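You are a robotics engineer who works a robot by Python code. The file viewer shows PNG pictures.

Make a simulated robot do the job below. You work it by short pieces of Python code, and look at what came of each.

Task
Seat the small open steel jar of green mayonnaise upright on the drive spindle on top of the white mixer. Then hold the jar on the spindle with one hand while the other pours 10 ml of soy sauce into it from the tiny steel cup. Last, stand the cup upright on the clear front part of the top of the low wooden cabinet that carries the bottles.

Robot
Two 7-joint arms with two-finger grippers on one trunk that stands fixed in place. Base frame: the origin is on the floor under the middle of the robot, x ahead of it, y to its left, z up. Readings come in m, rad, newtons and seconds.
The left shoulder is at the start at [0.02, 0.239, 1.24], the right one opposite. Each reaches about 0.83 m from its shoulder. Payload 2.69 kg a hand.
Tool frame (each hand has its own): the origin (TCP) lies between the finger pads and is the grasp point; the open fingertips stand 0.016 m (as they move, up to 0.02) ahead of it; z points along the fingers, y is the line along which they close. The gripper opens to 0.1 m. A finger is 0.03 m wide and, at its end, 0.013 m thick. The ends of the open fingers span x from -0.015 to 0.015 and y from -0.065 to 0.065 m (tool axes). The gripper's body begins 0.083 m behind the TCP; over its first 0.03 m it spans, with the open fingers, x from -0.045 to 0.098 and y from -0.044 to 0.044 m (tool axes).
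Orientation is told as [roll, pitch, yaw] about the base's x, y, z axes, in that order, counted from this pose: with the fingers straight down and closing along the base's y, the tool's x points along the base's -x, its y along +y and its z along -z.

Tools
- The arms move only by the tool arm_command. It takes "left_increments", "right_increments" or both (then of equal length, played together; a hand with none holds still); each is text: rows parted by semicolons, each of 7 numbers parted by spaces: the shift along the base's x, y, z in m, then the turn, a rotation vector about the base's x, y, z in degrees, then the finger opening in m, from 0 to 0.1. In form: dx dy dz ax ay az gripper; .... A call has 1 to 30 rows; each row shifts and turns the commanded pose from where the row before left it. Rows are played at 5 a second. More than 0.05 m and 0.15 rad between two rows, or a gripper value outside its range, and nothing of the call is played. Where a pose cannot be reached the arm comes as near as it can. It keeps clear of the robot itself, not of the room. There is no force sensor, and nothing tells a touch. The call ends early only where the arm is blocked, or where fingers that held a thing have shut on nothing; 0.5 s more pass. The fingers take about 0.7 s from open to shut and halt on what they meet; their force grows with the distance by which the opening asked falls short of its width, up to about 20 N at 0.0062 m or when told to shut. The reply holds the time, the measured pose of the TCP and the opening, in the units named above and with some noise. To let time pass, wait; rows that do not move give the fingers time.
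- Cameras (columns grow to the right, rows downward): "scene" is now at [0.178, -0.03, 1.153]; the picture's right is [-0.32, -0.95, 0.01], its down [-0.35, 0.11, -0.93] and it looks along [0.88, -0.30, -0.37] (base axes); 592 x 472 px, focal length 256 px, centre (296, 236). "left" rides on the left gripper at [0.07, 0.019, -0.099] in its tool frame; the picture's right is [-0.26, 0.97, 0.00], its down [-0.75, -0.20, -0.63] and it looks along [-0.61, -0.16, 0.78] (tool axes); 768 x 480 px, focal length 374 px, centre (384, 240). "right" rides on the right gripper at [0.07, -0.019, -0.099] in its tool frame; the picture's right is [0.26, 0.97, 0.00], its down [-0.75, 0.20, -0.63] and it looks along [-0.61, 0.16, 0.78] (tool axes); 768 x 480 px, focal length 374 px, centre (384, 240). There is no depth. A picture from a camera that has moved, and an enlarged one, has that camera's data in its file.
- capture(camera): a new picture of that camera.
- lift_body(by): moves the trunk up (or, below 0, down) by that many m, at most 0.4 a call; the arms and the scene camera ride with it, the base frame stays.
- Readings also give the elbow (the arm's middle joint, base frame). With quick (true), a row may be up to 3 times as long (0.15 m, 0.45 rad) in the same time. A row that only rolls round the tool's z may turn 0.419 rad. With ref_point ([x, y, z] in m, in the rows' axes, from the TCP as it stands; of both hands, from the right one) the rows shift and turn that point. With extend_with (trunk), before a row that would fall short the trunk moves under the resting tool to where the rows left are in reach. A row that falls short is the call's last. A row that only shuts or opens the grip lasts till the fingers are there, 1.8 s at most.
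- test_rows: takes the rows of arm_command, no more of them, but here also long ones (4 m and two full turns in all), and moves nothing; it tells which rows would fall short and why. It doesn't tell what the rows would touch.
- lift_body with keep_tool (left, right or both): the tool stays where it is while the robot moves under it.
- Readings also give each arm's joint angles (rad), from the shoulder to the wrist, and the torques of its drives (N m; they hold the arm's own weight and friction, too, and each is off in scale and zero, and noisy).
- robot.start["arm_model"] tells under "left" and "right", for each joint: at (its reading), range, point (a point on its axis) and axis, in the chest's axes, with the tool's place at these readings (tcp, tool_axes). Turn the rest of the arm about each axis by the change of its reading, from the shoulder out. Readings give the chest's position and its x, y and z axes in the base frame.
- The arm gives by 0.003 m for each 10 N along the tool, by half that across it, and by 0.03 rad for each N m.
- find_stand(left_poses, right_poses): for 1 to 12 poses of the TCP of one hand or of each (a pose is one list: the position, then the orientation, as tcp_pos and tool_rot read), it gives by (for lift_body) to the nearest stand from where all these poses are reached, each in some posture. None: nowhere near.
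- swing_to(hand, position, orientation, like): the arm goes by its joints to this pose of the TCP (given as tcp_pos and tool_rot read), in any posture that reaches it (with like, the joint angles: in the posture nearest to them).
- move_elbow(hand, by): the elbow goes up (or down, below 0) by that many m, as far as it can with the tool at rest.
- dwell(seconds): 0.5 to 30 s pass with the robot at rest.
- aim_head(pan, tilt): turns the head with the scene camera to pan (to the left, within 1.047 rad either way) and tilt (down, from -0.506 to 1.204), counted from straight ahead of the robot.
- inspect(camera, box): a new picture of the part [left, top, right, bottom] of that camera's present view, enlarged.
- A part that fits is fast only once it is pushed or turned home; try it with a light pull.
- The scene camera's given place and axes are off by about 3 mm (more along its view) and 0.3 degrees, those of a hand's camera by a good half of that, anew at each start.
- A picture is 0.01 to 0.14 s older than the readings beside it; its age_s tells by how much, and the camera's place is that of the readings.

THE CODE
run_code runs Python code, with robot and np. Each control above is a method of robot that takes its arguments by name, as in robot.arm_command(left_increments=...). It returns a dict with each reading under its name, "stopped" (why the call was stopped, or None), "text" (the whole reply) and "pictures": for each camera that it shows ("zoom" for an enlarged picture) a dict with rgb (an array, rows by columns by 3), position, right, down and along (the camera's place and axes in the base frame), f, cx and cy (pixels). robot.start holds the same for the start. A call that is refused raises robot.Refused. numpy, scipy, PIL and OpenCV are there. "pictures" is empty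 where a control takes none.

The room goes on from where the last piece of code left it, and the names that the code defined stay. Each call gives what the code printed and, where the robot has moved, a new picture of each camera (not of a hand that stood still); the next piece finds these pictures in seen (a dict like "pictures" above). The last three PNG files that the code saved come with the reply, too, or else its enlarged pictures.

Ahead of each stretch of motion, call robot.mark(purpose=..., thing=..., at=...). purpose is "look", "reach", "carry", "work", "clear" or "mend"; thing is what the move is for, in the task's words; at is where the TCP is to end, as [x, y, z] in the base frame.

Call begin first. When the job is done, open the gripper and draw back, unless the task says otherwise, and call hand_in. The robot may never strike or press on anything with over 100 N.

Request:
begin()

```text
The code runs in /workdir/runs/start0.
time_s: 0.0
left_tcp_pos: [0.4738, 0.0074, 1.346]
left_tool_rot: [0.003, 0.001, -0.001]
left_opening: 0.1
left_joint angles: [2.635, -0.222, 0.504, 0.923, -0.077, -1.662, 0.536]
left_joint torques: [12.96, 5.62, 0.41, -6.53, 0.0, -0.04, 0.03]
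left_elbow: [0.195, 0.1549, 1.4977]
right_tcp_pos: [0.4831, -0.3607, 1.2825]
right_tool_rot: [0.001, 0.002, -0.002]
right_opening: 0.1
right_joint angles: [2.751, 0.147, -0.201, 1.347, -0.052, -1.368, -0.232]
right_joint torques: [13.32, -3.81, 0.91, -5.45, -0.14, -0.01, 0.11]
right_elbow: [0.1688, -0.2931, 1.5236]
trunk travel left (down, up): [-0.466, 0.224]
chest position: [0.0217, -0.0003, 1.2386]
chest axes: [[0.9999, -0.0002, -0.0173], [0.0002, 1.0, 0.0001], [0.0173, -0.0001, 0.9999]]
head pan, tilt: [-0.326, 0.361]
at 0 s; pictures: scene, right, left
```

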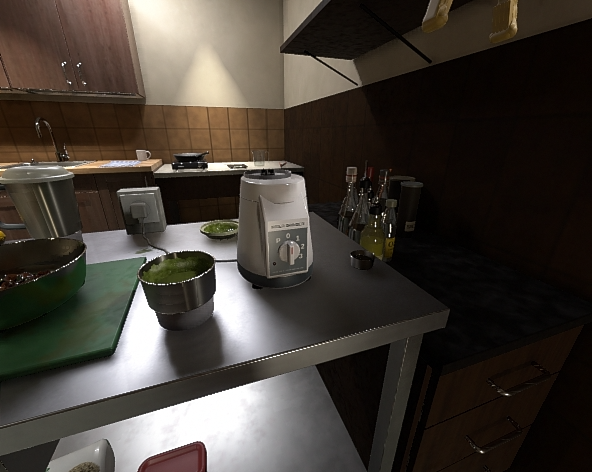

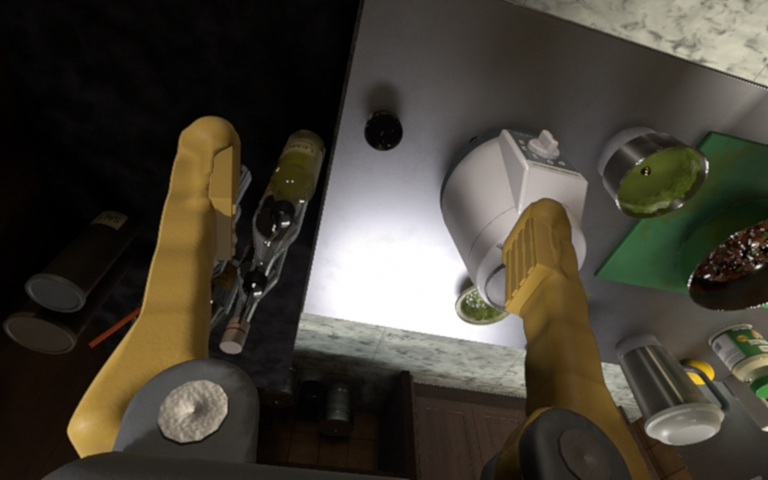

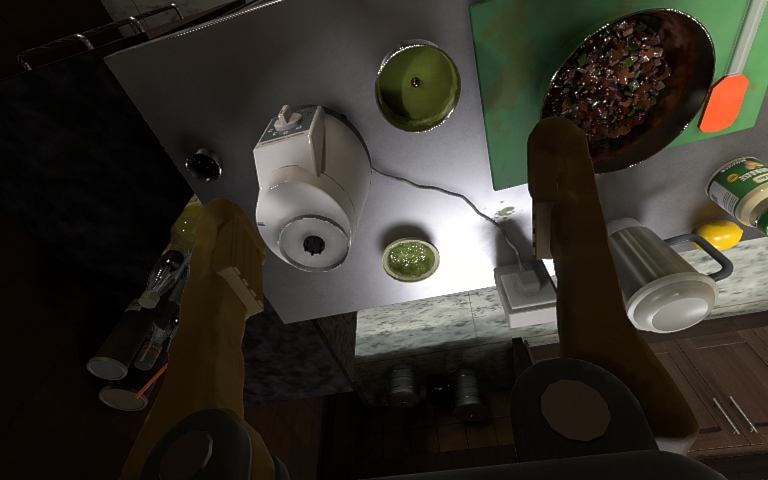

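```python
import json
print(robot.start.keys())
for k,v in robot.start.items():
    if k not in('pictures',): print(k, v)
for c,p in robot.start['pictures'].items():
    print(c,{k:(v if k!='rgb' else v.shape) for k,v in p.items()})
print([m for m in dir(robot) if not m.startswith('_')])
```

```text
dict_keys(['stopped', 'text', 'time_s', 'left_tcp_pos', 'left_tool_rot', 'left_opening', 'left_joint angles', 'left_joint torques', 'left_elbow', 'right_tcp_pos', 'right_tool_rot', 'right_opening', 'right_joint angles', 'right_joint torques', 'right_elbow', 'trunk travel left (down, up)', 'chest position', 'chest axes', 'head pan, tilt', 'pictures', 'arm_model'])
stopped None
text time_s: 0.0
left_tcp_pos: [0.4738, 0.0074, 1.346]
left_tool_rot: [0.003, 0.001, -0.001]
left_opening: 0.1
left_joint angles: [2.635, -0.222, 0.504, 0.923, -0.077, -1.662, 0.536]
left_joint torques: [12.96, 5.62, 0.41, -6.53, 0.0, -0.04, 0.03]
left_elbow: [0.195, 0.1549, 1.4977]
right_tcp_pos: [0.4831, -0.3607, 1.2825]
right_tool_rot: [0.001, 0.002, -0.002]
right_opening: 0.1
right_joint angles: [2.751, 0.147, -0.201, 1.347, -0.052, -1.368, -0.232]
right_joint torques: [13.32, -3.81, 0.91, -5.45, -0.14, -0.01, 0.11]
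right_elbow: [0.1688, -0.2931, 1.5236]
trunk travel left (down, up): [-0.466, 0.224]
chest position: [0.0217, -0.0003, 1.2386]
chest axes: [[0.9999, -0.0002, -0.0173], [0.0002, 1.0, 0.0001], [0.0173, -0.0001, 0.9999]]
head pan, tilt: [-0.326, 0.361]
time_s 0.0
left_tcp_pos [0.4738, 0.0074, 1.346]
left_tool_rot [0.003, 0.001, -0.001]
left_opening 0.1
left_joint angles [2.635, -0.222, 0.504, 0.923, -0.077, -1.662, 0.536]
left_joint torques [12.96, 5.62, 0.41, -6.53, 0.0, -0.04, 0.03]
left_elbow [0.195, 0.1549, 1.4977]
right_tcp_pos [0.4831, -0.3607, 1.2825]
right_tool_rot [0.001, 0.002, -0.002]
right_opening 0.1
right_joint angles [2.751, 0.147, -0.201, 1.347, -0.052, -1.368, -0.232]
right_joint torques [13.32, -3.81, 0.91, -5.45, -0.14, -0.01, 0.11]
right_elbow [0.1688, -0.2931, 1.5236]
trunk travel left (down, up) [-0.466, 0.224]
chest position [0.0217, -0.0003, 1.2386]
chest axes [[0.9999, -0.0002, -0.0173], [0.0002, 1.0, 0.0001], [0.0173, -0.0001, 0.9999]]
head pan, tilt [-0.326, 0.361]
arm_model {'left': {'at': [2.63545, -0.22113, 0.50353, 0.92276, -0.0761, -1.6612, 0.53494], 'range': [[-1.15192, 2.96706], [-0.40143, 2.56563], [-2.56563, 2.56563], [0.03491, 2.51327], [-2.86234, 2.86234], [-2.00713, 2.00713], [-3.00197, 3.00197]], 'point': [[-0.0014, 0.1699, 0.0004], [-0.0014, 0.2389, 0.0004], [0.0429, 0.2177, 0.0837], [0.1677, 0.1543, 0.2632], [0.2468, 0.1091, 0.3037], [0.4195, 0.0064, 0.3275], [0.4214, 0.0065, 0.2726]], 'axis': [[0.0, -1.0, 0.0001], [-0.8829, 0.0, 0.4696], [-0.4581, 0.2193, -0.8614], [0.5162, 0.8545, -0.057], [-0.8535, 0.5077, -0.1177], [-0.5093, -0.8604, -0.0185], [-0.0331, -0.0019, 0.9994]], 'slides': [False, False, False, False, False, False, False], 'tcp': [0.4263, 0.0068, 0.1227], 'tool_axes': [[-0.9995, -0.0002, -0.0331], [-0.0003, 1.0, 0.0019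], [0.0331, 0.0019, -0.9994]]}, 'right': {'at': [2.75134, 0.14608, -0.20054, 1.34687, -0.05149, -1.36799, -0.23195], 'range': [[-1.15192, 2.96706], [-0.40143, 2.56563], [-2.56563, 2.56563], [0.03491, 2.51327], [-2.86234, 2.86234], [-2.00713, 2.00713], [-3.00197, 3.00197]], 'point': [[-0.0014, -0.1697, 0.0004], [-0.0014, -0.2387, 0.0004], [0.0334, -0.2528, 0.0895], [0.1415, -0.2915, 0.2861], [0.2373, -0.3158, 0.299], [0.4315, -0.3612, 0.2647], [0.4334, -0.3611, 0.2097]], 'axis': [[0.0, -1.0, 0.0001], [0.9313, 0.0, -0.3644], [0.3605, -0.1455, 0.9213], [0.2374, 0.9695, 0.0602], [0.9596, -0.2245, -0.1699], [-0.2293, -0.9733, -0.0094], [0.0335, 0.0018, -0.9994]], 'slides': [False, False, False, False, False, False, False], 'tcp': [0.4384, -0.3608, 0.0598], 'tool_axes': [[-0.9994, -0.0003, -0.0335], [-0.0004, 1.0, 0.0018], [0.0335, 0.0018, -0.9994]]}}
scene {'position': array([ 0.178, -0.03 ,  1.153]), 'right': array([-0.3212, -0.947 ,  0.0055]), 'down': array([-0.3515,  0.1138, -0.9292]), 'along': array([ 0.8794, -0.3004, -0.3695]), 'f': 256.5, 'cx': 296.0, 'cy': 236.0, 'age_s': 0.049, 'rgb': (472, 592, 3)}
right {'position': array([ 0.4137, -0.3791,  1.3813]), 'right': array([-0.2572,  0.9663,  0.0021]), 'down': array([0.752 , 0.1987, 0.6284]), 'along': array([ 0.6068,  0.1632, -0.7779]), 'f': 373.9, 'cx': 384.0, 'cy': 240.0, 'age_s': 0.03, 'rgb': (480, 768, 3)}
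left {'position': array([0.4034, 0.0247, 1.4467]), 'right': array([0.2567, 0.9665, 0.0023]), 'down': array([ 0.7518, -0.2011,  0.628 ]), 'along': array([ 0.6074, -0.1594, -0.7782]), 'f': 373.9, 'cx': 384.0, 'cy': 240.0, 'age_s': 0.037, 'rgb': (480, 768, 3)}
['Refused', 'start']
at 0 s; pictures: none, as the robot has not moved
```

```python
from PIL import Image
import cv2
Z={}
def zoom(cam,box,name,gamma=1.0):
    r=robot.inspect(camera=cam,box=box)
    p=r['pictures']['zoom']; Z[name]=p
    im=p['rgb']
    if gamma!=1: im=(255*(im/255.)**gamma).astype(np.uint8)
    Image.fromarray(im).save(name+'.png')
    print(name,{k:(v if k!='rgb' else v.shape) for k,v in p.items()})
    return p
zoom('scene',[125,235,235,345],'s_jar',0.7)
zoom('scene',[215,160,335,300],'s_mix',0.7)
zoom('scene',[335,235,390,285],'s_cup',0.7)
```

```text
s_jar {'position': array([ 0.178, -0.03 ,  1.153]), 'right': array([-0.3212, -0.947 ,  0.0055]), 'down': array([-0.3515,  0.1138, -0.9292]), 'along': array([ 0.8794, -0.3004, -0.3695]), 'f': 1100.8, 'cx': 793.7, 'cy': 4.3, 'age_s': 0.049, 'rgb': (472, 592, 3)}
s_mix {'position': array([ 0.178, -0.03 ,  1.153]), 'right': array([-0.3212, -0.947 ,  0.0055]), 'down': array([-0.3515,  0.1138, -0.9292]), 'along': array([ 0.8794, -0.3004, -0.3695]), 'f': 864.9, 'cx': 366.8, 'cy': 256.2, 'age_s': 0.049, 'rgb': (472, 592, 3)}
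s_cup {'position': array([ 0.178, -0.03 ,  1.153]), 'right': array([-0.3212, -0.947 ,  0.0055]), 'down': array([-0.3515,  0.1138, -0.9292]), 'along': array([ 0.8794, -0.3004, -0.3695]), 'f': 2421.8, 'cx': -331.8, 'cy': 9.4, 'age_s': 0.049, 'rgb': (472, 592, 3)}
at 0 s; pictures: s_jar.png, s_mix.png, s_cup.png
```

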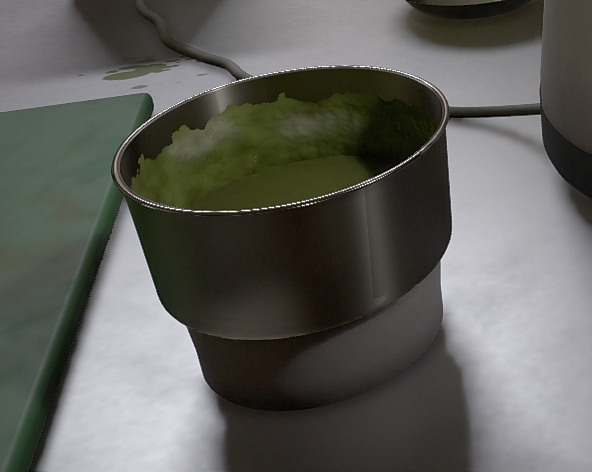

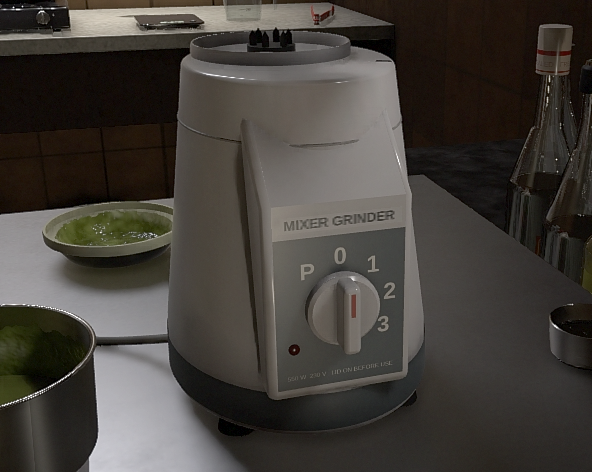

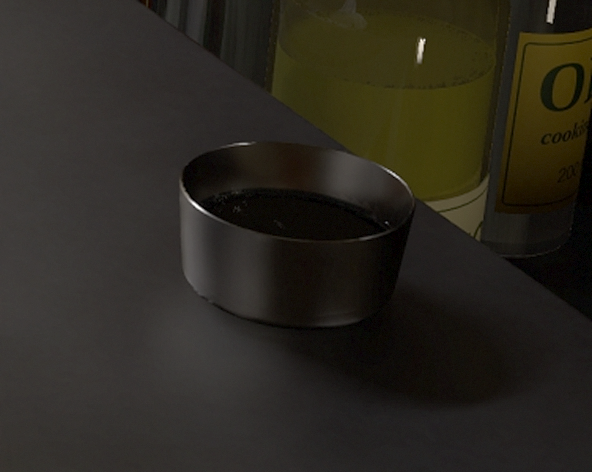

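```python
zoom('left',[350,25,490,145],'l_jar',0.7)
zoom('left',[245,180,385,280],'l_mix',0.7)
zoom('left',[170,135,240,195],'l_cup',0.6)
```

```text
l_jar {'position': array([0.4034, 0.0247, 1.4467]), 'right': array([0.2567, 0.9665, 0.0023]), 'down': array([ 0.7518, -0.2011,  0.628 ]), 'along': array([ 0.6074, -0.1594, -0.7782]), 'f': 1495.5, 'cx': 240.0, 'cy': 860.0, 'age_s': 0.037, 'rgb': (480, 768, 3)}
l_mix {'position': array([0.4034, 0.0247, 1.4467]), 'right': array([0.2567, 0.9665, 0.0023]), 'down': array([ 0.7518, -0.2011,  0.628 ]), 'along': array([ 0.6074, -0.1594, -0.7782]), 'f': 1794.6, 'cx': 715.2, 'cy': 288.0, 'age_s': 0.037, 'rgb': (480, 768, 3)}
l_cup {'position': array([0.4034, 0.0247, 1.4467]), 'right': array([0.2567, 0.9665, 0.0023]), 'down': array([ 0.7518, -0.2011,  0.628 ]), 'along': array([ 0.6074, -0.1594, -0.7782]), 'f': 2990.9, 'cx': 1816.0, 'cy': 840.0, 'age_s': 0.037, 'rgb': (480, 768, 3)}
at 0 s; pictures: l_jar.png, l_mix.png, l_cup.png
```

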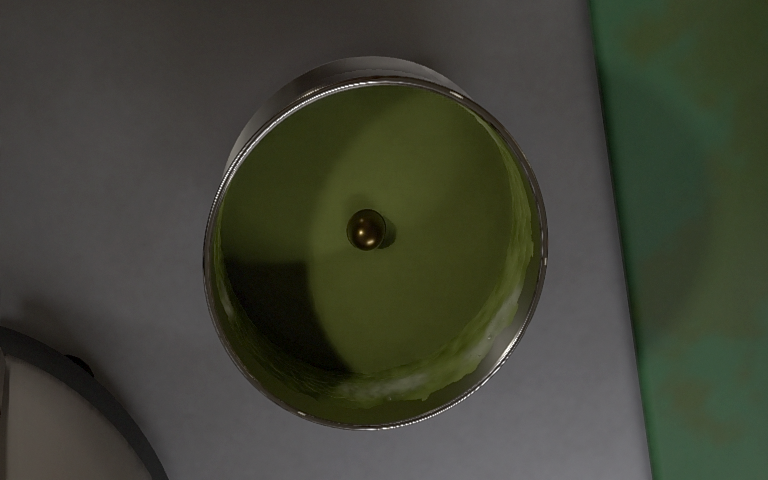

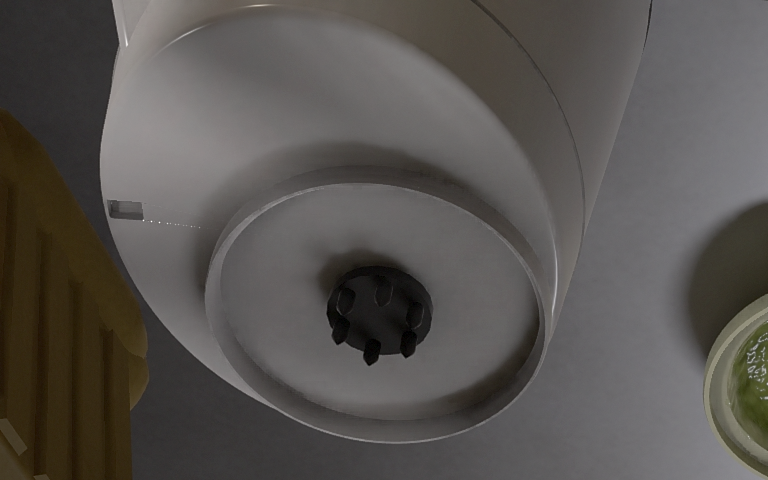

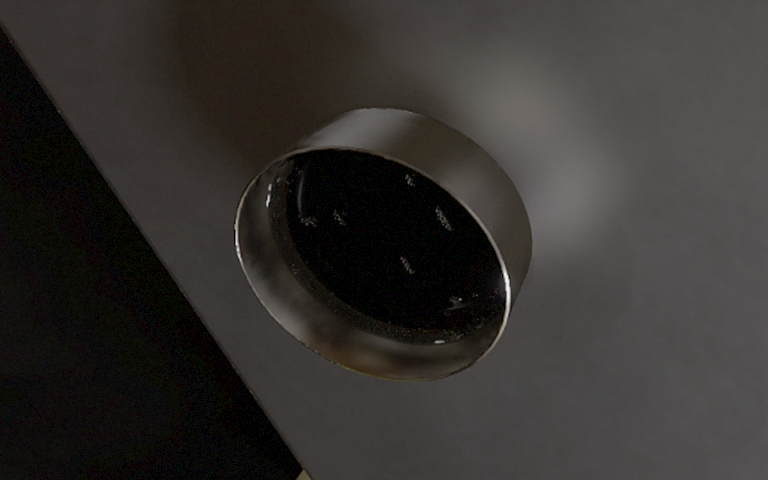

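```python
zoom('right',[585,115,725,230],'r_jar',0.8)
zoom('right',[345,100,425,160],'r_cup',0.6)
zoom('scene',[340,150,592,400],'s_cab',0.45)
```

```text
r_jar {'position': array([ 0.4137, -0.3791,  1.3813]), 'right': array([-0.2572,  0.9663,  0.0021]), 'down': array([0.752 , 0.1987, 0.6284]), 'along': array([ 0.6068,  0.1632, -0.7779]), 'f': 1560.5, 'cx': -747.1, 'cy': 521.7, 'age_s': 0.03, 'rgb': (480, 768, 3)}
r_cup {'position': array([ 0.4137, -0.3791,  1.3813]), 'right': array([-0.2572,  0.9663,  0.0021]), 'down': array([0.752 , 0.1987, 0.6284]), 'along': array([ 0.6068,  0.1632, -0.7779]), 'f': 2990.9, 'cx': 376.0, 'cy': 1120.0, 'age_s': 0.03, 'rgb': (480, 768, 3)}
s_cab {'position': array([ 0.178, -0.03 ,  1.153]), 'right': array([-0.3212, -0.947 ,  0.0055]), 'down': array([-0.3515,  0.1138, -0.9292]), 'along': array([ 0.8794, -0.3004, -0.3695]), 'f': 484.4, 'cx': 33.2, 'cy': 162.4, 'age_s': 0.049, 'rgb': (472, 592, 3)}
at 0 s; pictures: r_jar.png, r_cup.png, s_cab.png
```

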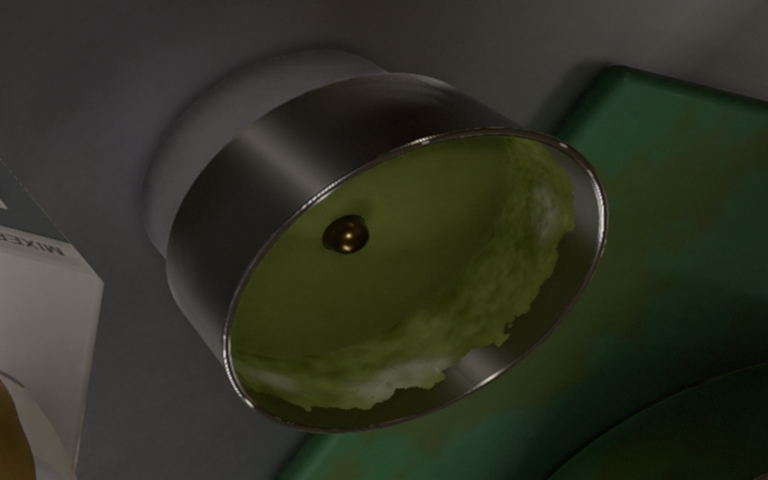

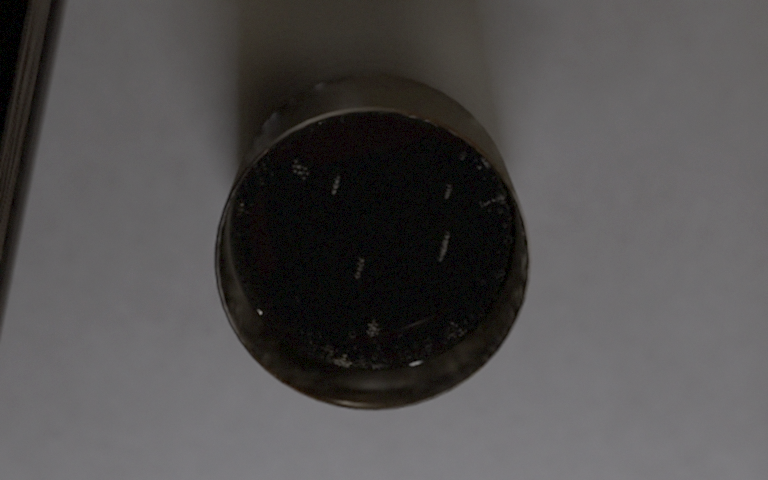

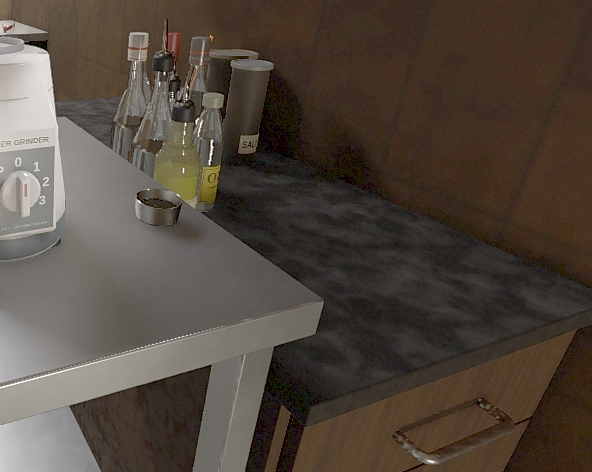

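```python
from scipy.optimize import least_squares
from scipy.spatial.transform import Rotation as Rot
def ray(p,u,v):
    d=p['along']+p['right']*(u-p['cx'])/p['f']+p['down']*(v-p['cy'])/p['f']
    return np.array(p['position'],float), d/np.linalg.norm(d)
def proj(p,X):
    X=np.atleast_2d(X)-p['position']
    z=X@p['along']
    return np.stack([p['cx']+p['f']*(X@p['right'])/z, p['cy']+p['f']*(X@p['down'])/z],1)
def onz(p,u,v,z):
    o,d=ray(p,u,v); return o+d*(z-o[2])/d[2]
def tri(obs):
    A=np.zeros((3,3));b=np.zeros(3)
    rs=[ray(*o) for o in obs]
    for o,d in rs:
        M=np.eye(3)-np.outer(d,d);A+=M;b+=M@o
    X=np.linalg.solve(A,b)
    return X,[round(float(np.linalg.norm(np.cross(X-o,d))),4) for o,d in rs]
def circ(c,r,n=360):
    t=np.linspace(0,2*np.pi,n,endpoint=False)
    return np.stack([c[0]+r*np.cos(t),c[1]+r*np.sin(t),np.full(n,c[2])],1)
def fitcirc(obs,x0,fix={}):
    # obs: list of (pic, pts); x=(cx,cy,z,r)
    free=[i for i in range(4) if i not in fix]
    def full(x):
        y=np.array(x0,float); y[free]=x
        for k,v in fix.items(): y[k]=v
        return y
    def res(x):
        y=full(x);out=[]
        for p,pts in obs:
            C=proj(p,circ(y[:3],y[3],1440))
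            sc=np.linalg.norm(y[:3]-p['position'])/p['f']
            for q in pts:
                i=np.argmin(np.linalg.norm(C-q,axis=1)); t=C[(i+1)%1440]-C[i-1];t/=np.linalg.norm(t)
                e=q-C[i]; out.append((t[0]*e[1]-t[1]*e[0])*sc*1000)
        return np.array(out)
    s=least_squares(res,np.array(x0,float)[free],x_scale=0.01,diff_step=1e-4)
    return full(s.x).round(4),np.sqrt(np.mean(s.fun**2)).round(2)
jar_obs=[(Z['s_jar'],np.array([(112,172),(130,194),(210,213),(300,203),(380,177),(435,138),(449,108),(420,80),(350,67),(270,73),(200,94),(140,130)],float)),
(Z['l_jar'],np.array([(205,260),(222,185),(280,113),(380,78),(457,95),(520,155),(546,250),(515,350),(450,408),(375,428),(301,413),(230,345)],float)),
(Z['r_jar'],np.array([(225,350),(245,275),(320,196),(420,142),(500,130),(565,146),(604,215),(570,305),(480,385),(400,420),(330,431),(250,402)],float))]
print('jar',fitcirc(jar_obs,[0.5,0.0,0.95,0.05]))
for i in range(3): print(fitcirc([jar_obs[j] for j in range(3) if j!=i],[0.5,0.0,0.95,0.05]))
cup_obs=[(Z['s_cup'],np.array([(181,180),(200,154),(250,143),(330,149),(390,173),(414,203),(390,232),(320,241),(250,232),(200,208)],float)),
(Z['l_cup'],np.array([(236,230),(255,176),(330,146),(420,171),(480,222),(509,295),(485,356),(420,381),(340,367),(270,310)],float)),
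(Z['r_cup'],np.array([(216,260),(240,178),(300,125),(375,109),(450,130),(510,190),(529,262),(505,338),(445,391),(370,408),(295,388),(238,335)],float))]
print('cup',fitcirc(cup_obs,[0.55,-0.35,0.92,0.025]))
for i in range(3): print(fitcirc([cup_obs[j] for j in range(3) if j!=i],[0.55,-0.35,0.92,0.025]))
print('nut',tri([(Z['l_jar'],366,229),(Z['r_jar'],346,234)]))
mix_obs=[(Z['s_mix'],np.array([(190,43),(215,34),(270,30),(325,33),(350,41),(325,49),(270,53),(215,51)],float)),
(Z['l_mix'],np.array([(205,300),(225,235),(280,190),(360,176),(450,198),(520,252),(549,330),(520,396),(460,431),(390,443),(310,427),(240,378)],float))]
print('ring',fitcirc(mix_obs,[0.6,-0.15,1.09,0.045]))
```

```text
jar (array([0.5591, 0.0272, 0.9669, 0.0528]), np.float64(1.19))
(array([0.5596, 0.0285, 0.9642, 0.053 ]), np.float64(0.61))
(array([ 0.3112, -0.2308,  0.9937,  0.3279]), np.float64(21.22))
(array([0.5579, 0.0277, 0.9686, 0.0529]), np.float64(0.85))
cup (array([ 0.6064, -0.3272,  0.9096,  0.0259]), np.float64(0.86))
(array([ 0.6072, -0.3272,  0.9076, -0.026 ]), np.float64(0.33))
(array([ 0.3864, -0.3009,  0.9128,  0.2202]), np.float64(13.32))
(array([ 0.6057, -0.3264,  0.9102,  0.026 ]), np.float64(0.99))
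nut (array([0.55896308, 0.02809915, 0.92888789]), [0.0007, 0.0007])
ring (array([ 0.6727, -0.1383,  1.0847,  0.0452]), np.float64(0.7))
at 0 s; pictures: none, as the robot has not moved
```

```python
zoom('scene',[235,160,310,200],'s_top',0.7)
zoom('left',[270,205,360,275],'l_top',0.7)
zoom('scene',[145,290,225,340],'s_jarbase',0.5)
```

```text
s_top {'position': array([ 0.178, -0.03 ,  1.153]), 'right': array([-0.3212, -0.947 ,  0.0055]), 'down': array([-0.3515,  0.1138, -0.9292]), 'along': array([ 0.8794, -0.3004, -0.3695]), 'f': 2025.0, 'cx': 481.5, 'cy': 678.0, 'age_s': 0.049, 'rgb': (472, 592, 3)}
l_top {'position': array([0.4034, 0.0247, 1.4467]), 'right': array([0.2567, 0.9665, 0.0023]), 'down': array([ 0.7518, -0.2011,  0.628 ]), 'along': array([ 0.6074, -0.1594, -0.7782]), 'f': 2563.7, 'cx': 857.1, 'cy': 240.0, 'age_s': 0.037, 'rgb': (480, 768, 3)}
s_jarbase {'position': array([ 0.178, -0.03 ,  1.153]), 'right': array([-0.3212, -0.947 ,  0.0055]), 'down': array([-0.3515,  0.1138, -0.9292]), 'along': array([ 0.8794, -0.3004, -0.3695]), 'f': 1898.4, 'cx': 1117.4, 'cy': -348.6, 'age_s': 0.049, 'rgb': (472, 592, 3)}
at 0 s; pictures: s_top.png, l_top.png, s_jarbase.png
```

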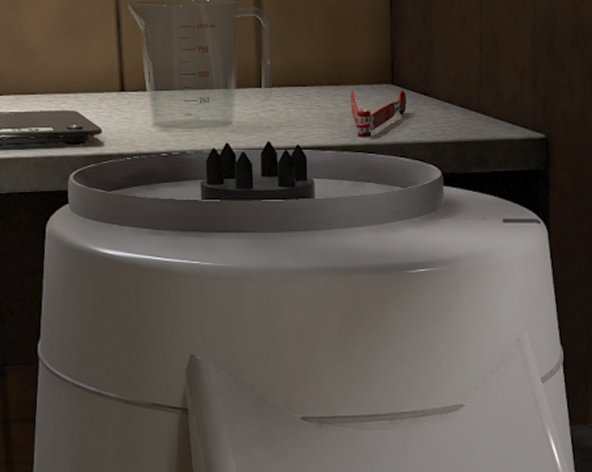

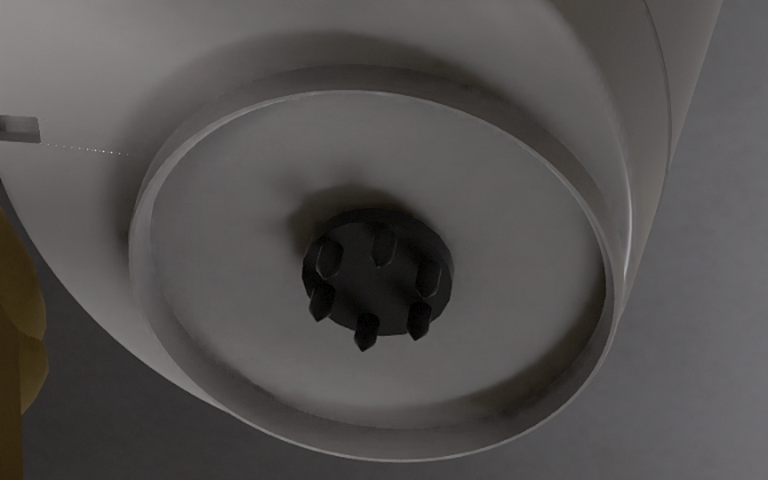

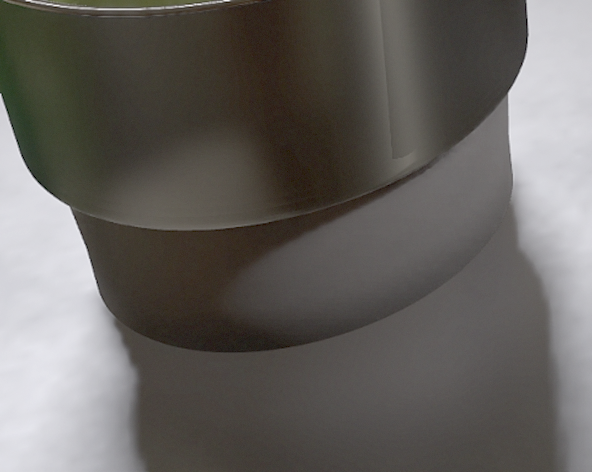

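```python
def overlay(p,curves,name,gamma=0.6,pts=None):
    im=(255*(p['rgb']/255.)**gamma).astype(np.uint8).copy()
    cols=[(255,0,0),(0,255,0),(0,128,255),(255,255,0),(255,0,255),(0,255,255)]
    for i,C in enumerate(curves):
        q=proj(p,C)
        for a in q:
            if 0<=a[0]<im.shape[1]-1 and 0<=a[1]<im.shape[0]-1: im[int(round(a[1])),int(round(a[0]))]=cols[i%6]
    Image.fromarray(im).save(name+'.png')
S=robot.start['pictures']
# table corners
print('table front right corner',tri([(S['scene'],449.5,310),(S['left'],104,57.5)]))
print('table back right corner',tri([(S['scene'],314,212),(S['left'],284,323),(S['right'],302,312)]))
print('board corner',tri([(S['left'],496,189),(S['right'],596,274)]))
# jar sub circles with centre fixed from the scene-consistent fit
c0,_=fitcirc(jar_obs[:1],[0.559,0.028,0.967,0.0528],fix={3:0.053}); print(c0,_)
base=[(Z['s_jarbase'],np.array([(110,308),(150,340),(230,352),(320,338),(400,306),(470,258),(508,210)],float))]
print('base',fitcirc(base,[*c0[:2],0.89,0.04],fix={0:c0[0],1:c0[1]}))
bb=[(Z['s_jarbase'],np.array([(30,175),(70,205),(180,230),(280,219),(380,187),(460,140),(520,72)],float))]
print('body bottom',fitcirc(bb,[*c0[:2],0.92,0.05],fix={0:c0[0],1:c0[1]}))
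c1,_=fitcirc(cup_obs[:1],[0.606,-0.327,0.909,0.026],fix={3:0.026}); print(c1,_)
cb=[(Z['s_cup'],np.array([(186,280),(215,305),(260,323),(310,328),(360,321),(390,297)],float))]
print('cup bottom',fitcirc(cb,[*c1[:2],0.89,0.025],fix={0:c1[0],1:c1[1]}))
zoom('left',[0,0,250,160],'l_cab',0.4)
zoom('scene',[400,290,592,400],'s_cab2',0.4)
zoom('right',[0,0,384,400],'r_cab',0.4)
```

```text
table front right corner (array([ 0.42789973, -0.3842731 ,  0.88243738]), [0.0012, 0.0012])
table back right corner (array([ 1.02614589, -0.38684691,  0.88301165]), [0.0031, 0.0032, 0.0002])
board corner (array([0.78274402, 0.12777683, 0.88168266]), [0.0012, 0.0012])
[0.5566 0.0264 0.9694 0.053 ] 0.45
base (array([0.5566, 0.0264, 0.8843, 0.0422]), np.float64(0.4))
body bottom (array([0.5566, 0.0264, 0.9194, 0.049 ]), np.float64(0.3))
[ 0.6052 -0.3282  0.9104  0.026 ] 0.14
cup bottom (array([ 0.6052, -0.3282,  0.8875,  0.0235]), np.float64(0.11))
l_cab {'position': array([0.4034, 0.0247, 1.4467]), 'right': array([0.2567, 0.9665, 0.0023]), 'down': array([ 0.7518, -0.2011,  0.628 ]), 'along': array([ 0.6074, -0.1594, -0.7782]), 'f': 1121.6, 'cx': 1152.0, 'cy': 720.0, 'age_s': 0.037, 'rgb': (480, 768, 3)}
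s_cab2 {'position': array([ 0.178, -0.03 ,  1.153]), 'right': array([-0.3212, -0.947 ,  0.0055]), 'down': array([-0.3515,  0.1138, -0.9292]), 'along': array([ 0.8794, -0.3004, -0.3695]), 'f': 791.0, 'cx': -320.7, 'cy': -100.1, 'age_s': 0.049, 'rgb': (472, 592, 3)}
r_cab {'position': array([ 0.4137, -0.3791,  1.3813]), 'right': array([-0.2572,  0.9663,  0.0021]), 'down': array([0.752 , 0.1987, 0.6284]), 'along': array([ 0.6068,  0.1632, -0.7779]), 'f': 448.6, 'cx': 460.8, 'cy': 288.0, 'age_s': 0.03, 'rgb': (480, 768, 3)}
at 0 s; pictures: l_cab.png, s_cab2.png, r_cab.png
```

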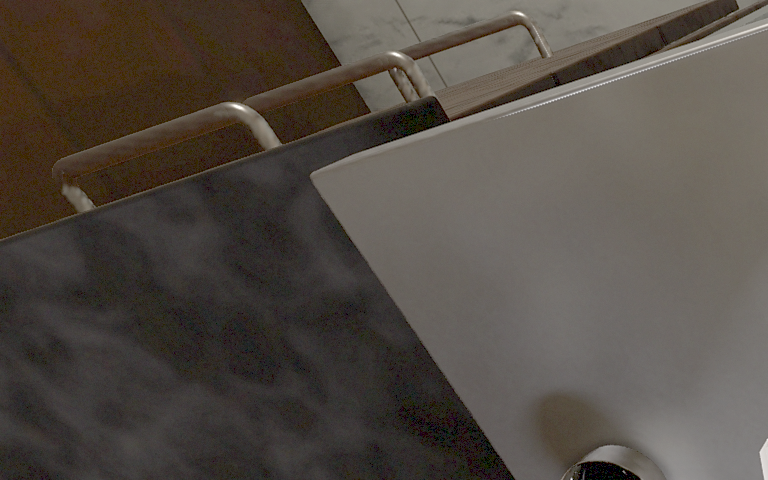

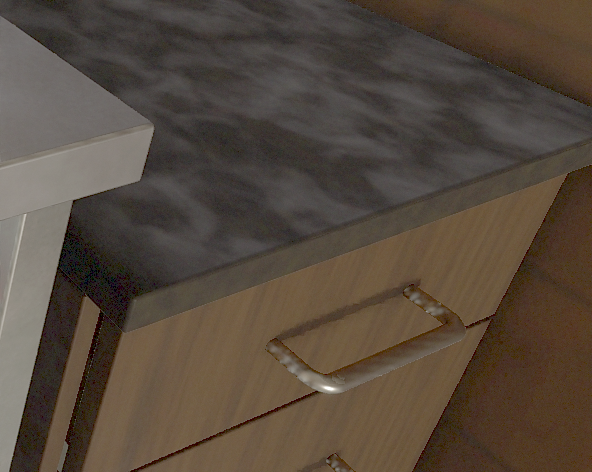

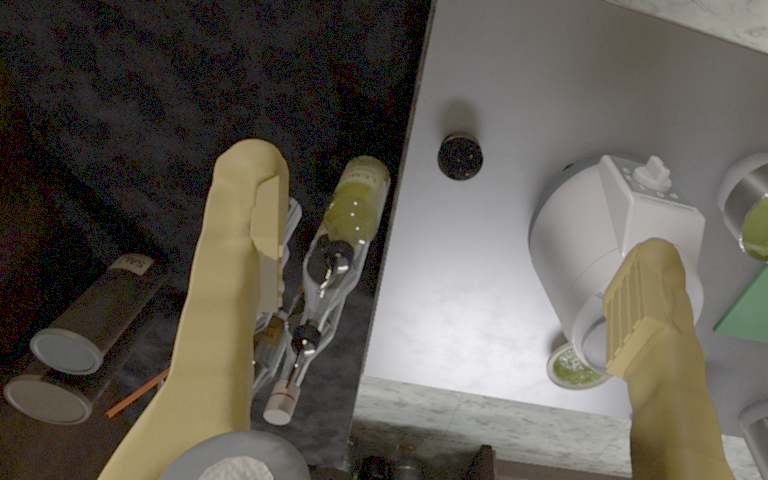

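```python
print('cab corner',tri([(Z['s_cab2'],133,297),(Z['l_cab'],435,97)]))
X,_=tri([(Z['s_cab2'],133,297),(Z['l_cab'],435,97)])
zc=X[2]
for q in [(133,297),(590,138),(591,108),(345,0)]: print('cab',onz(Z['s_cab2'],*q,zc).round(3))
for q in [(0,240),(435,97)]: print('cab l',onz(Z['l_cab'],*q,zc).round(3))
print('salt top',tri([(Z['s_cab'],252,64),(S['right'],55,293),(S['left'],107,368)]))
print('bottle cap',tri([(Z['s_cab'],138,33),(S['right'],231,347)]))
print('lemon base',onz(S['right'],307,145,zc))
print('oil base front',onz(Z['s_cab'],205,212,zc))
for q in [(146,257),(113,350),(0,377)]: print('board',onz(S['scene'],*q,0.893).round(3))
for q in [(470,6),(496,189),(755,127)]: print('board',onz(S['left'],*q,0.893).round(3))
pan=[(S['scene'],np.array([(0,241),(40,237),(75,238),(86,248),(70,264),(35,280),(0,292)],float)),(S['left'],np.array([(541,110),(560,63),(600,25),(660,8),(700,25),(715,65),(700,115),(660,153),(605,173)],float))]
print('pan',fitcirc(pan,[0.65,0.28,0.97,0.12]))
print('knob',tri([(S['scene'],291,252),(S['left'],285,113),(S['right'],545,141)]))
# spindle teeth
t_s=[(213,148),(227,143),(268,141),(298,145),(286,150),(244,152)]
t_l=[(417,340),(364,351),(318,321),(325,277),(381,266),(427,297)]
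T=[]
for k in range(6):
    e=[tri([(Z['s_top'],*t_s[i]),(Z['l_top'],*t_l[(i+k)%6])]) for i in range(6)]
    P=np.array([a for a,b in e]); print(k,P.mean(0).round(4),P.std(0).round(4),[b[0] for a,b in e])
mix_obs=[(Z['s_top'],np.array([(68,179),(100,163),(170,153),(330,151),(400,158),(443,176),(400,192),(330,198),(180,199),(105,192)],float)),
(Z['l_top'],np.array([(129,262),(150,185),(215,118),(300,92),(400,95),(500,131),(580,200),(622,300),(590,385),(510,444),(410,462),(300,444),(200,390),(148,328)],float))]
print('ring',fitcirc(mix_obs,[0.67,-0.14,1.085,0.045]))
c,_=fitcirc(mix_obs,[0.67,-0.14,1.085,0.045])
print('ring bottom',fitcirc([(Z['s_top'],np.array([(69,207),(110,223),(200,231),(300,231),(400,219),(442,203)],float))],c,fix={0:c[0],1:c[1]}))
overlay(Z['l_top'],[circ(c[:3],c[3]),circ(c[:3],0.043),circ(c[:3]-[0,0,0.007],0.043)],'o1')
overlay(Z['s_top'],[circ(c[:3],c[3]),circ(c[:3]-[0,0,0.007],0.045)],'o2')
```

```text
cab corner (array([ 0.4155325 , -0.37964116,  0.77368431]), [0.0072, 0.0072])
cab [ 0.414 -0.388  0.774]
cab [ 0.416 -0.83   0.774]
cab [ 0.438 -0.88   0.774]
cab [ 0.622 -0.881  0.774]
cab l [ 0.418 -0.659  0.774]
cab l [ 0.419 -0.372  0.774]
salt top (array([ 0.96460758, -0.7634373 ,  0.97736712]), [0.0016, 0.0016, 0.0021])
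bottle cap (array([ 0.92479564, -0.47436026,  1.05269295]), [0.0018, 0.0018])
lemon base [ 0.71731496 -0.43499233  0.77368431]
oil base front [ 0.77603364 -0.5420583   0.77368431]
board [0.78  0.122 0.893]
board [0.493 0.111 0.893]
board [0.488 0.221 0.893]
board [0.496 0.114 0.893]
board [0.777 0.126 0.893]
board [0.767 0.518 0.893]
pan (array([0.6363, 0.2737, 0.974 , 0.1026]), np.float64(2.89))
knob (array([ 0.54279486, -0.14592112,  0.96910096]), [0.003, 0.0041, 0.0029])
0 [ 0.6741 -0.1393  1.0905] [0.0073 0.0052 0.0016] [0.0004, 0.0035, 0.002, 0.0029, 0.0064, 0.0049]
1 [ 0.6739 -0.1392  1.0907] [0.0084 0.0017 0.0028] [0.0053, 0.0067, 0.0004, 0.0079, 0.0098, 0.003]
2 [ 0.6739 -0.1392  1.0907] [0.0096 0.0027 0.0032] [0.0085, 0.005, 0.0047, 0.0114, 0.0081, 0.0019]
3 [ 0.674  -0.1393  1.0906] [0.0098 0.006  0.0028] [0.0067, 0.0, 0.008, 0.0097, 0.0031, 0.0052]
4 [ 0.6742 -0.1394  1.0905] [0.0088 0.0077 0.0016] [0.0018, 0.0032, 0.0063, 0.0047, 0.0003, 0.0035]
5 [ 0.6743 -0.1394  1.0904] [0.0075 0.0075 0.0001] [0.0014, 0.0014, 0.0013, 0.0013, 0.0013, 0.0015]
ring (array([ 0.6741, -0.1386,  1.0845,  0.0449]), np.float64(0.78))
ring bottom (array([ 0.6741, -0.1386,  1.0784,  0.0469]), np.float64(0.81))
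at 0 s; pictures: o1.png, o2.png
```

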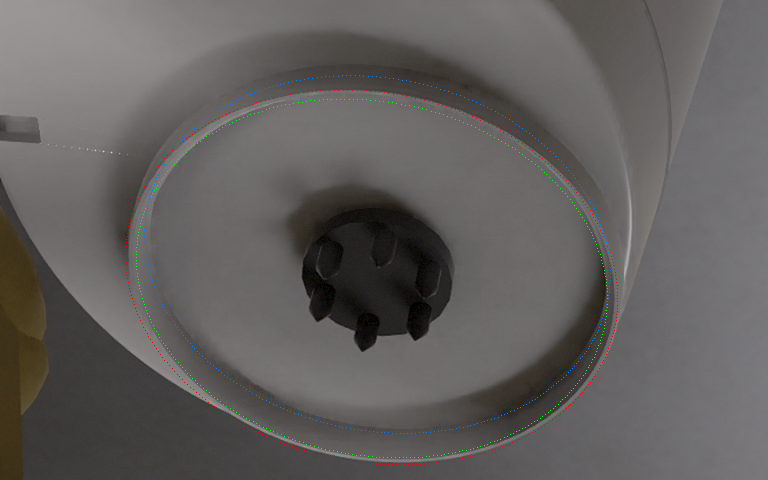

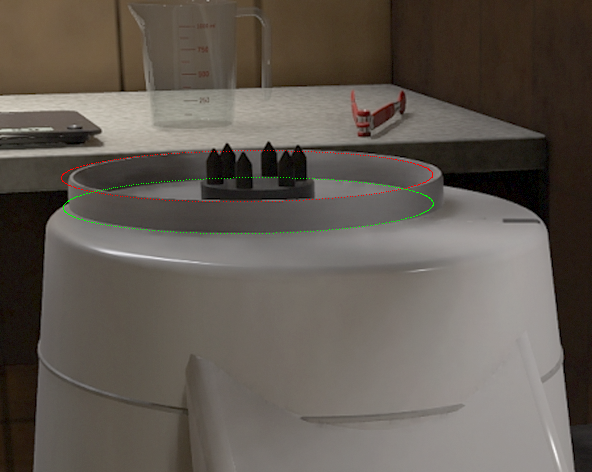

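```python
zoom('scene',[405,0,535,60],'s_fing',0.6)
zoom('left',[470,100,720,480],'l_fingR',0.45)
zoom('right',[460,180,680,480],'r_fingR',0.6)
```

```text
s_fing {'position': array([ 0.178, -0.03 ,  1.153]), 'right': array([-0.3212, -0.947 ,  0.0055]), 'down': array([-0.3515,  0.1138, -0.9292]), 'along': array([ 0.8794, -0.3004, -0.3695]), 'f': 1168.3, 'cx': -496.4, 'cy': 1074.7, 'age_s': 0.049, 'rgb': (472, 592, 3)}
l_fingR {'position': array([0.4034, 0.0247, 1.4467]), 'right': array([0.2567, 0.9665, 0.0023]), 'down': array([ 0.7518, -0.2011,  0.628 ]), 'along': array([ 0.6074, -0.1594, -0.7782]), 'f': 472.3, 'cx': 282.9, 'cy': 176.8, 'age_s': 0.037, 'rgb': (480, 768, 3)}
r_fingR {'position': array([ 0.4137, -0.3791,  1.3813]), 'right': array([-0.2572,  0.9663,  0.0021]), 'down': array([0.752 , 0.1987, 0.6284]), 'along': array([ 0.6068,  0.1632, -0.7779]), 'f': 598.2, 'cx': 153.6, 'cy': 96.0, 'age_s': 0.03, 'rgb': (480, 768, 3)}
at 0 s; pictures: s_fing.png, l_fingR.png, r_fingR.png
```

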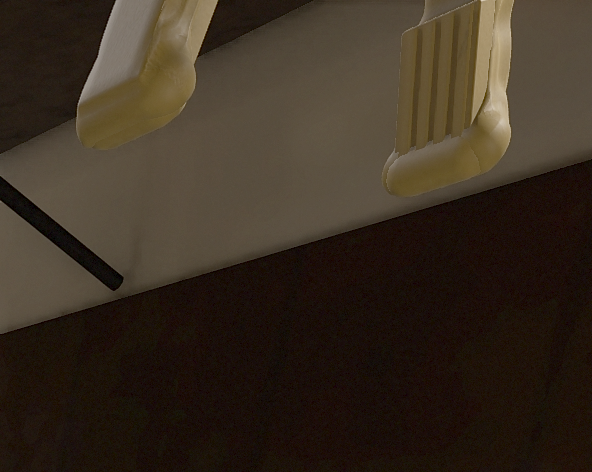

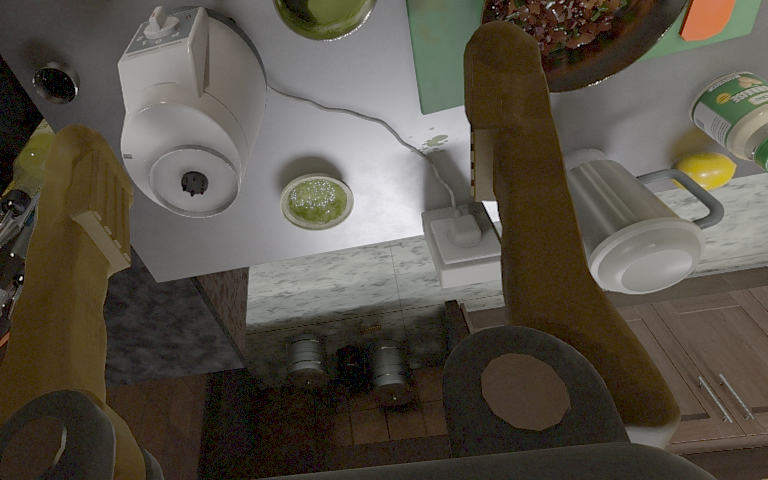

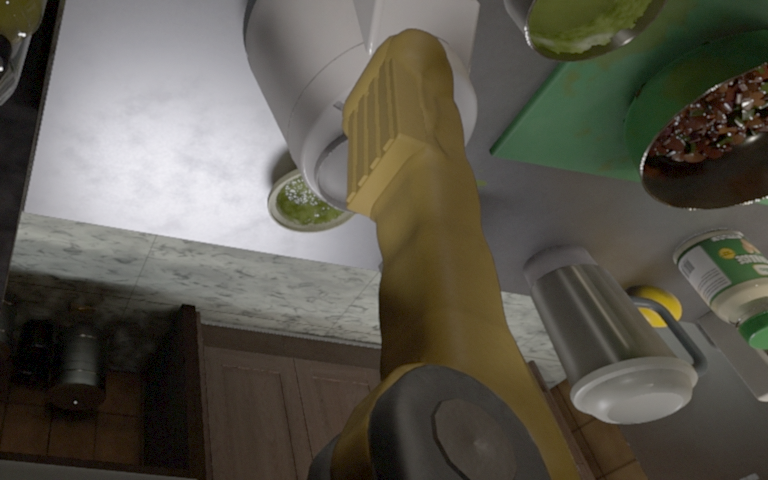

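```python
zoom('scene',[130,262,180,335],'s_jarL',0.6)
zoom('scene',[190,245,230,325],'s_jarR',0.6)
zoom('left',[370,35,466,135],'l_jar2',0.6)
```

```text
s_jarL {'position': array([ 0.178, -0.03 ,  1.153]), 'right': array([-0.3212, -0.947 ,  0.0055]), 'down': array([-0.3515,  0.1138, -0.9292]), 'along': array([ 0.8794, -0.3004, -0.3695]), 'f': 1658.8, 'cx': 1207.7, 'cy': -168.1, 'age_s': 0.049, 'rgb': (472, 592, 3)}
s_jarR {'position': array([ 0.178, -0.03 ,  1.153]), 'right': array([-0.3212, -0.947 ,  0.0055]), 'down': array([-0.3515,  0.1138, -0.9292]), 'along': array([ 0.8794, -0.3004, -0.3695]), 'f': 1513.6, 'cx': 803.4, 'cy': -53.1, 'age_s': 0.049, 'rgb': (472, 592, 3)}
l_jar2 {'position': array([0.4034, 0.0247, 1.4467]), 'right': array([0.2567, 0.9665, 0.0023]), 'down': array([ 0.7518, -0.2011,  0.628 ]), 'along': array([ 0.6074, -0.1594, -0.7782]), 'f': 1794.6, 'cx': 220.8, 'cy': 984.0, 'age_s': 0.037, 'rgb': (480, 768, 3)}
at 0 s; pictures: s_jarL.png, s_jarR.png, l_jar2.png
```

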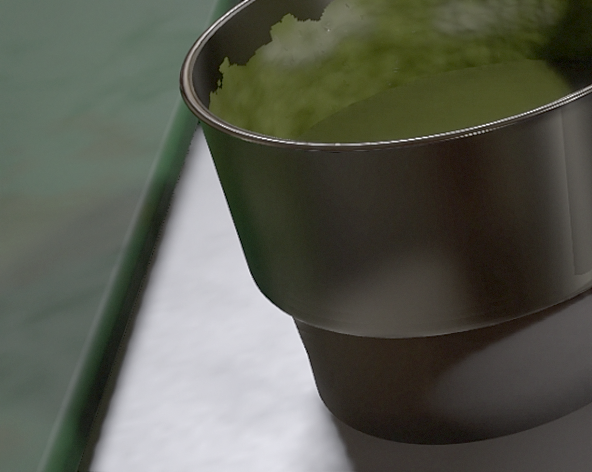

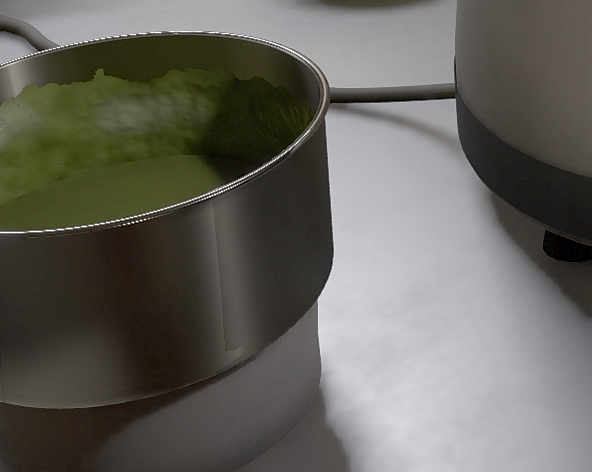

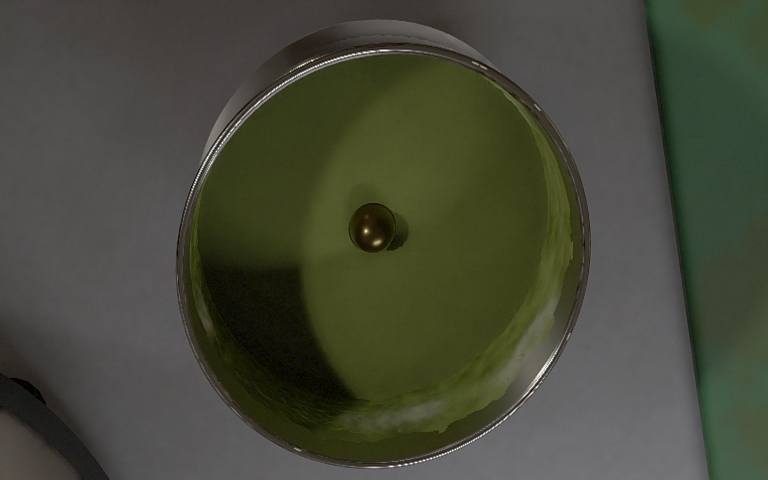

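```python
def sil(p,u,v,c):
    o,d=ray(p,u,v); t=((np.array(c[:2])-o[:2])@d[:2])/(d[:2]@d[:2]); X=o+t*d
    return round(float(np.linalg.norm(X[:2]-c[:2])),4),round(float(X[2]),4)
for q in [(180,85),(202,128),(225,198),(250,272),(294,320),(306,350),(318,393)]: print('L',q,sil(Z['s_jarL'],*q,c0))
for q in [(330,98),(326,125),(330,190),(333,255),(318,300),(318,335),(321,375)]: print('R',q,sil(Z['s_jarR'],*q,c0))
# pad corners, right camera, in the tool frame
def Rtool(rpy):
    return Rot.from_euler('xyz',rpy).as_matrix()@np.diag([-1.,1,-1])
st=robot.start
Rr=Rtool(st['right_tool_rot']);pr=np.array(st['right_tcp_pos'])
def ony(p,u,v,y,R,t):
    o,d=ray(p,u,v);o=R.T@(o-t);d=R.T@d;return (o+d*(y-o[1])/d[1]).round(4)
for q in [(400,35),(397,155),(472,125),(480,2)]: print('pad',ony(Z['s_fing'],*q,-0.05,Rr,pr))
for q in [(346,205),(399,135),(392,60),(348,122)]: print('pad',ony(Z['r_fingR'],*q,0.05,Rr,pr))
def onx(p,u,v,x,R,t):
    o,d=ray(p,u,v);o=R.T@(o-t);d=R.T@d;return (o+d*(x-o[0])/d[0]).round(4)
for q in [(209,118),(180,135),(238,135),(160,230),(140,310),(100,365),(68,430),(211,260),(209,355),(192,410),(256,390)]: print('finger',q,onx(S['right'],*q,0.013,Rr,pr))
```

```text
L (180, 85) (0.0535, 0.9705)
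L (202, 128) (0.0515, 0.959)
L (225, 198) (0.0506, 0.9406)
L (250, 272) (0.0494, 0.9203)
L (294, 320) (0.0433, 0.9039)
L (306, 350) (0.0424, 0.8949)
L (318, 393) (0.042, 0.8821)
R (330, 98) (0.0535, 0.9669)
R (326, 125) (0.0517, 0.959)
R (330, 190) (0.0506, 0.9392)
R (333, 255) (0.0493, 0.9187)
R (318, 300) (0.0438, 0.9048)
R (318, 335) (0.0426, 0.8933)
R (321, 375) (0.042, 0.8798)
pad [-0.0141 -0.05   -0.0264]
pad [-0.0061 -0.05    0.0043]
pad [ 0.0145 -0.05    0.0033]
pad [ 0.0079 -0.05   -0.0259]
pad [-0.019  0.05  -0.01 ]
pad [ 0.0038  0.05   -0.0108]
pad [0.0109 0.05   0.0052]
pad [-0.0088  0.05    0.0068]
finger (209, 118) [ 0.013  -0.0598  0.016 ]
finger (180, 135) [ 0.013  -0.0625  0.0015]
finger (238, 135) [ 0.013  -0.0491  0.0096]
finger (160, 230) [ 0.013  -0.0504 -0.0382]
finger (140, 310) [ 0.013  -0.0449 -0.058 ]
finger (100, 365) [ 0.013  -0.0454 -0.0683]
finger (68, 430) [ 0.013  -0.0442 -0.0773]
finger (211, 260) [ 0.013  -0.0385 -0.0439]
finger (209, 355) [ 0.013  -0.0318 -0.0643]
finger (192, 410) [ 0.013 -0.031 -0.073]
finger (256, 390) [ 0.013  -0.0233 -0.069 ]
at 0 s; pictures: none, as the robot has not moved
```

```python
zoom('right',[490,195,580,325],'r_padP',0.6)
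zoom('right',[165,110,255,275],'r_padM',0.6)
zoom('scene',[475,0,535,50],'s_padM',0.6)
```

```text
r_padP {'position': array([ 0.4137, -0.3791,  1.3813]), 'right': array([-0.2572,  0.9663,  0.0021]), 'down': array([0.752 , 0.1987, 0.6284]), 'along': array([ 0.6068,  0.1632, -0.7779]), 'f': 1380.4, 'cx': -173.5, 'cy': 166.2, 'age_s': 0.03, 'rgb': (480, 768, 3)}
r_padM {'position': array([ 0.4137, -0.3791,  1.3813]), 'right': array([-0.2572,  0.9663,  0.0021]), 'down': array([0.752 , 0.1987, 0.6284]), 'along': array([ 0.6068,  0.1632, -0.7779]), 'f': 1087.6, 'cx': 890.2, 'cy': 378.2, 'age_s': 0.03, 'rgb': (480, 768, 3)}
s_padM {'position': array([ 0.178, -0.03 ,  1.153]), 'right': array([-0.3212, -0.947 ,  0.0055]), 'down': array([-0.3515,  0.1138, -0.9292]), 'along': array([ 0.8794, -0.3004, -0.3695]), 'f': 2421.8, 'cx': -1677.0, 'cy': 2227.8, 'age_s': 0.049, 'rgb': (472, 592, 3)}
at 0 s; pictures: r_padP.png, r_padM.png, s_padM.png
```

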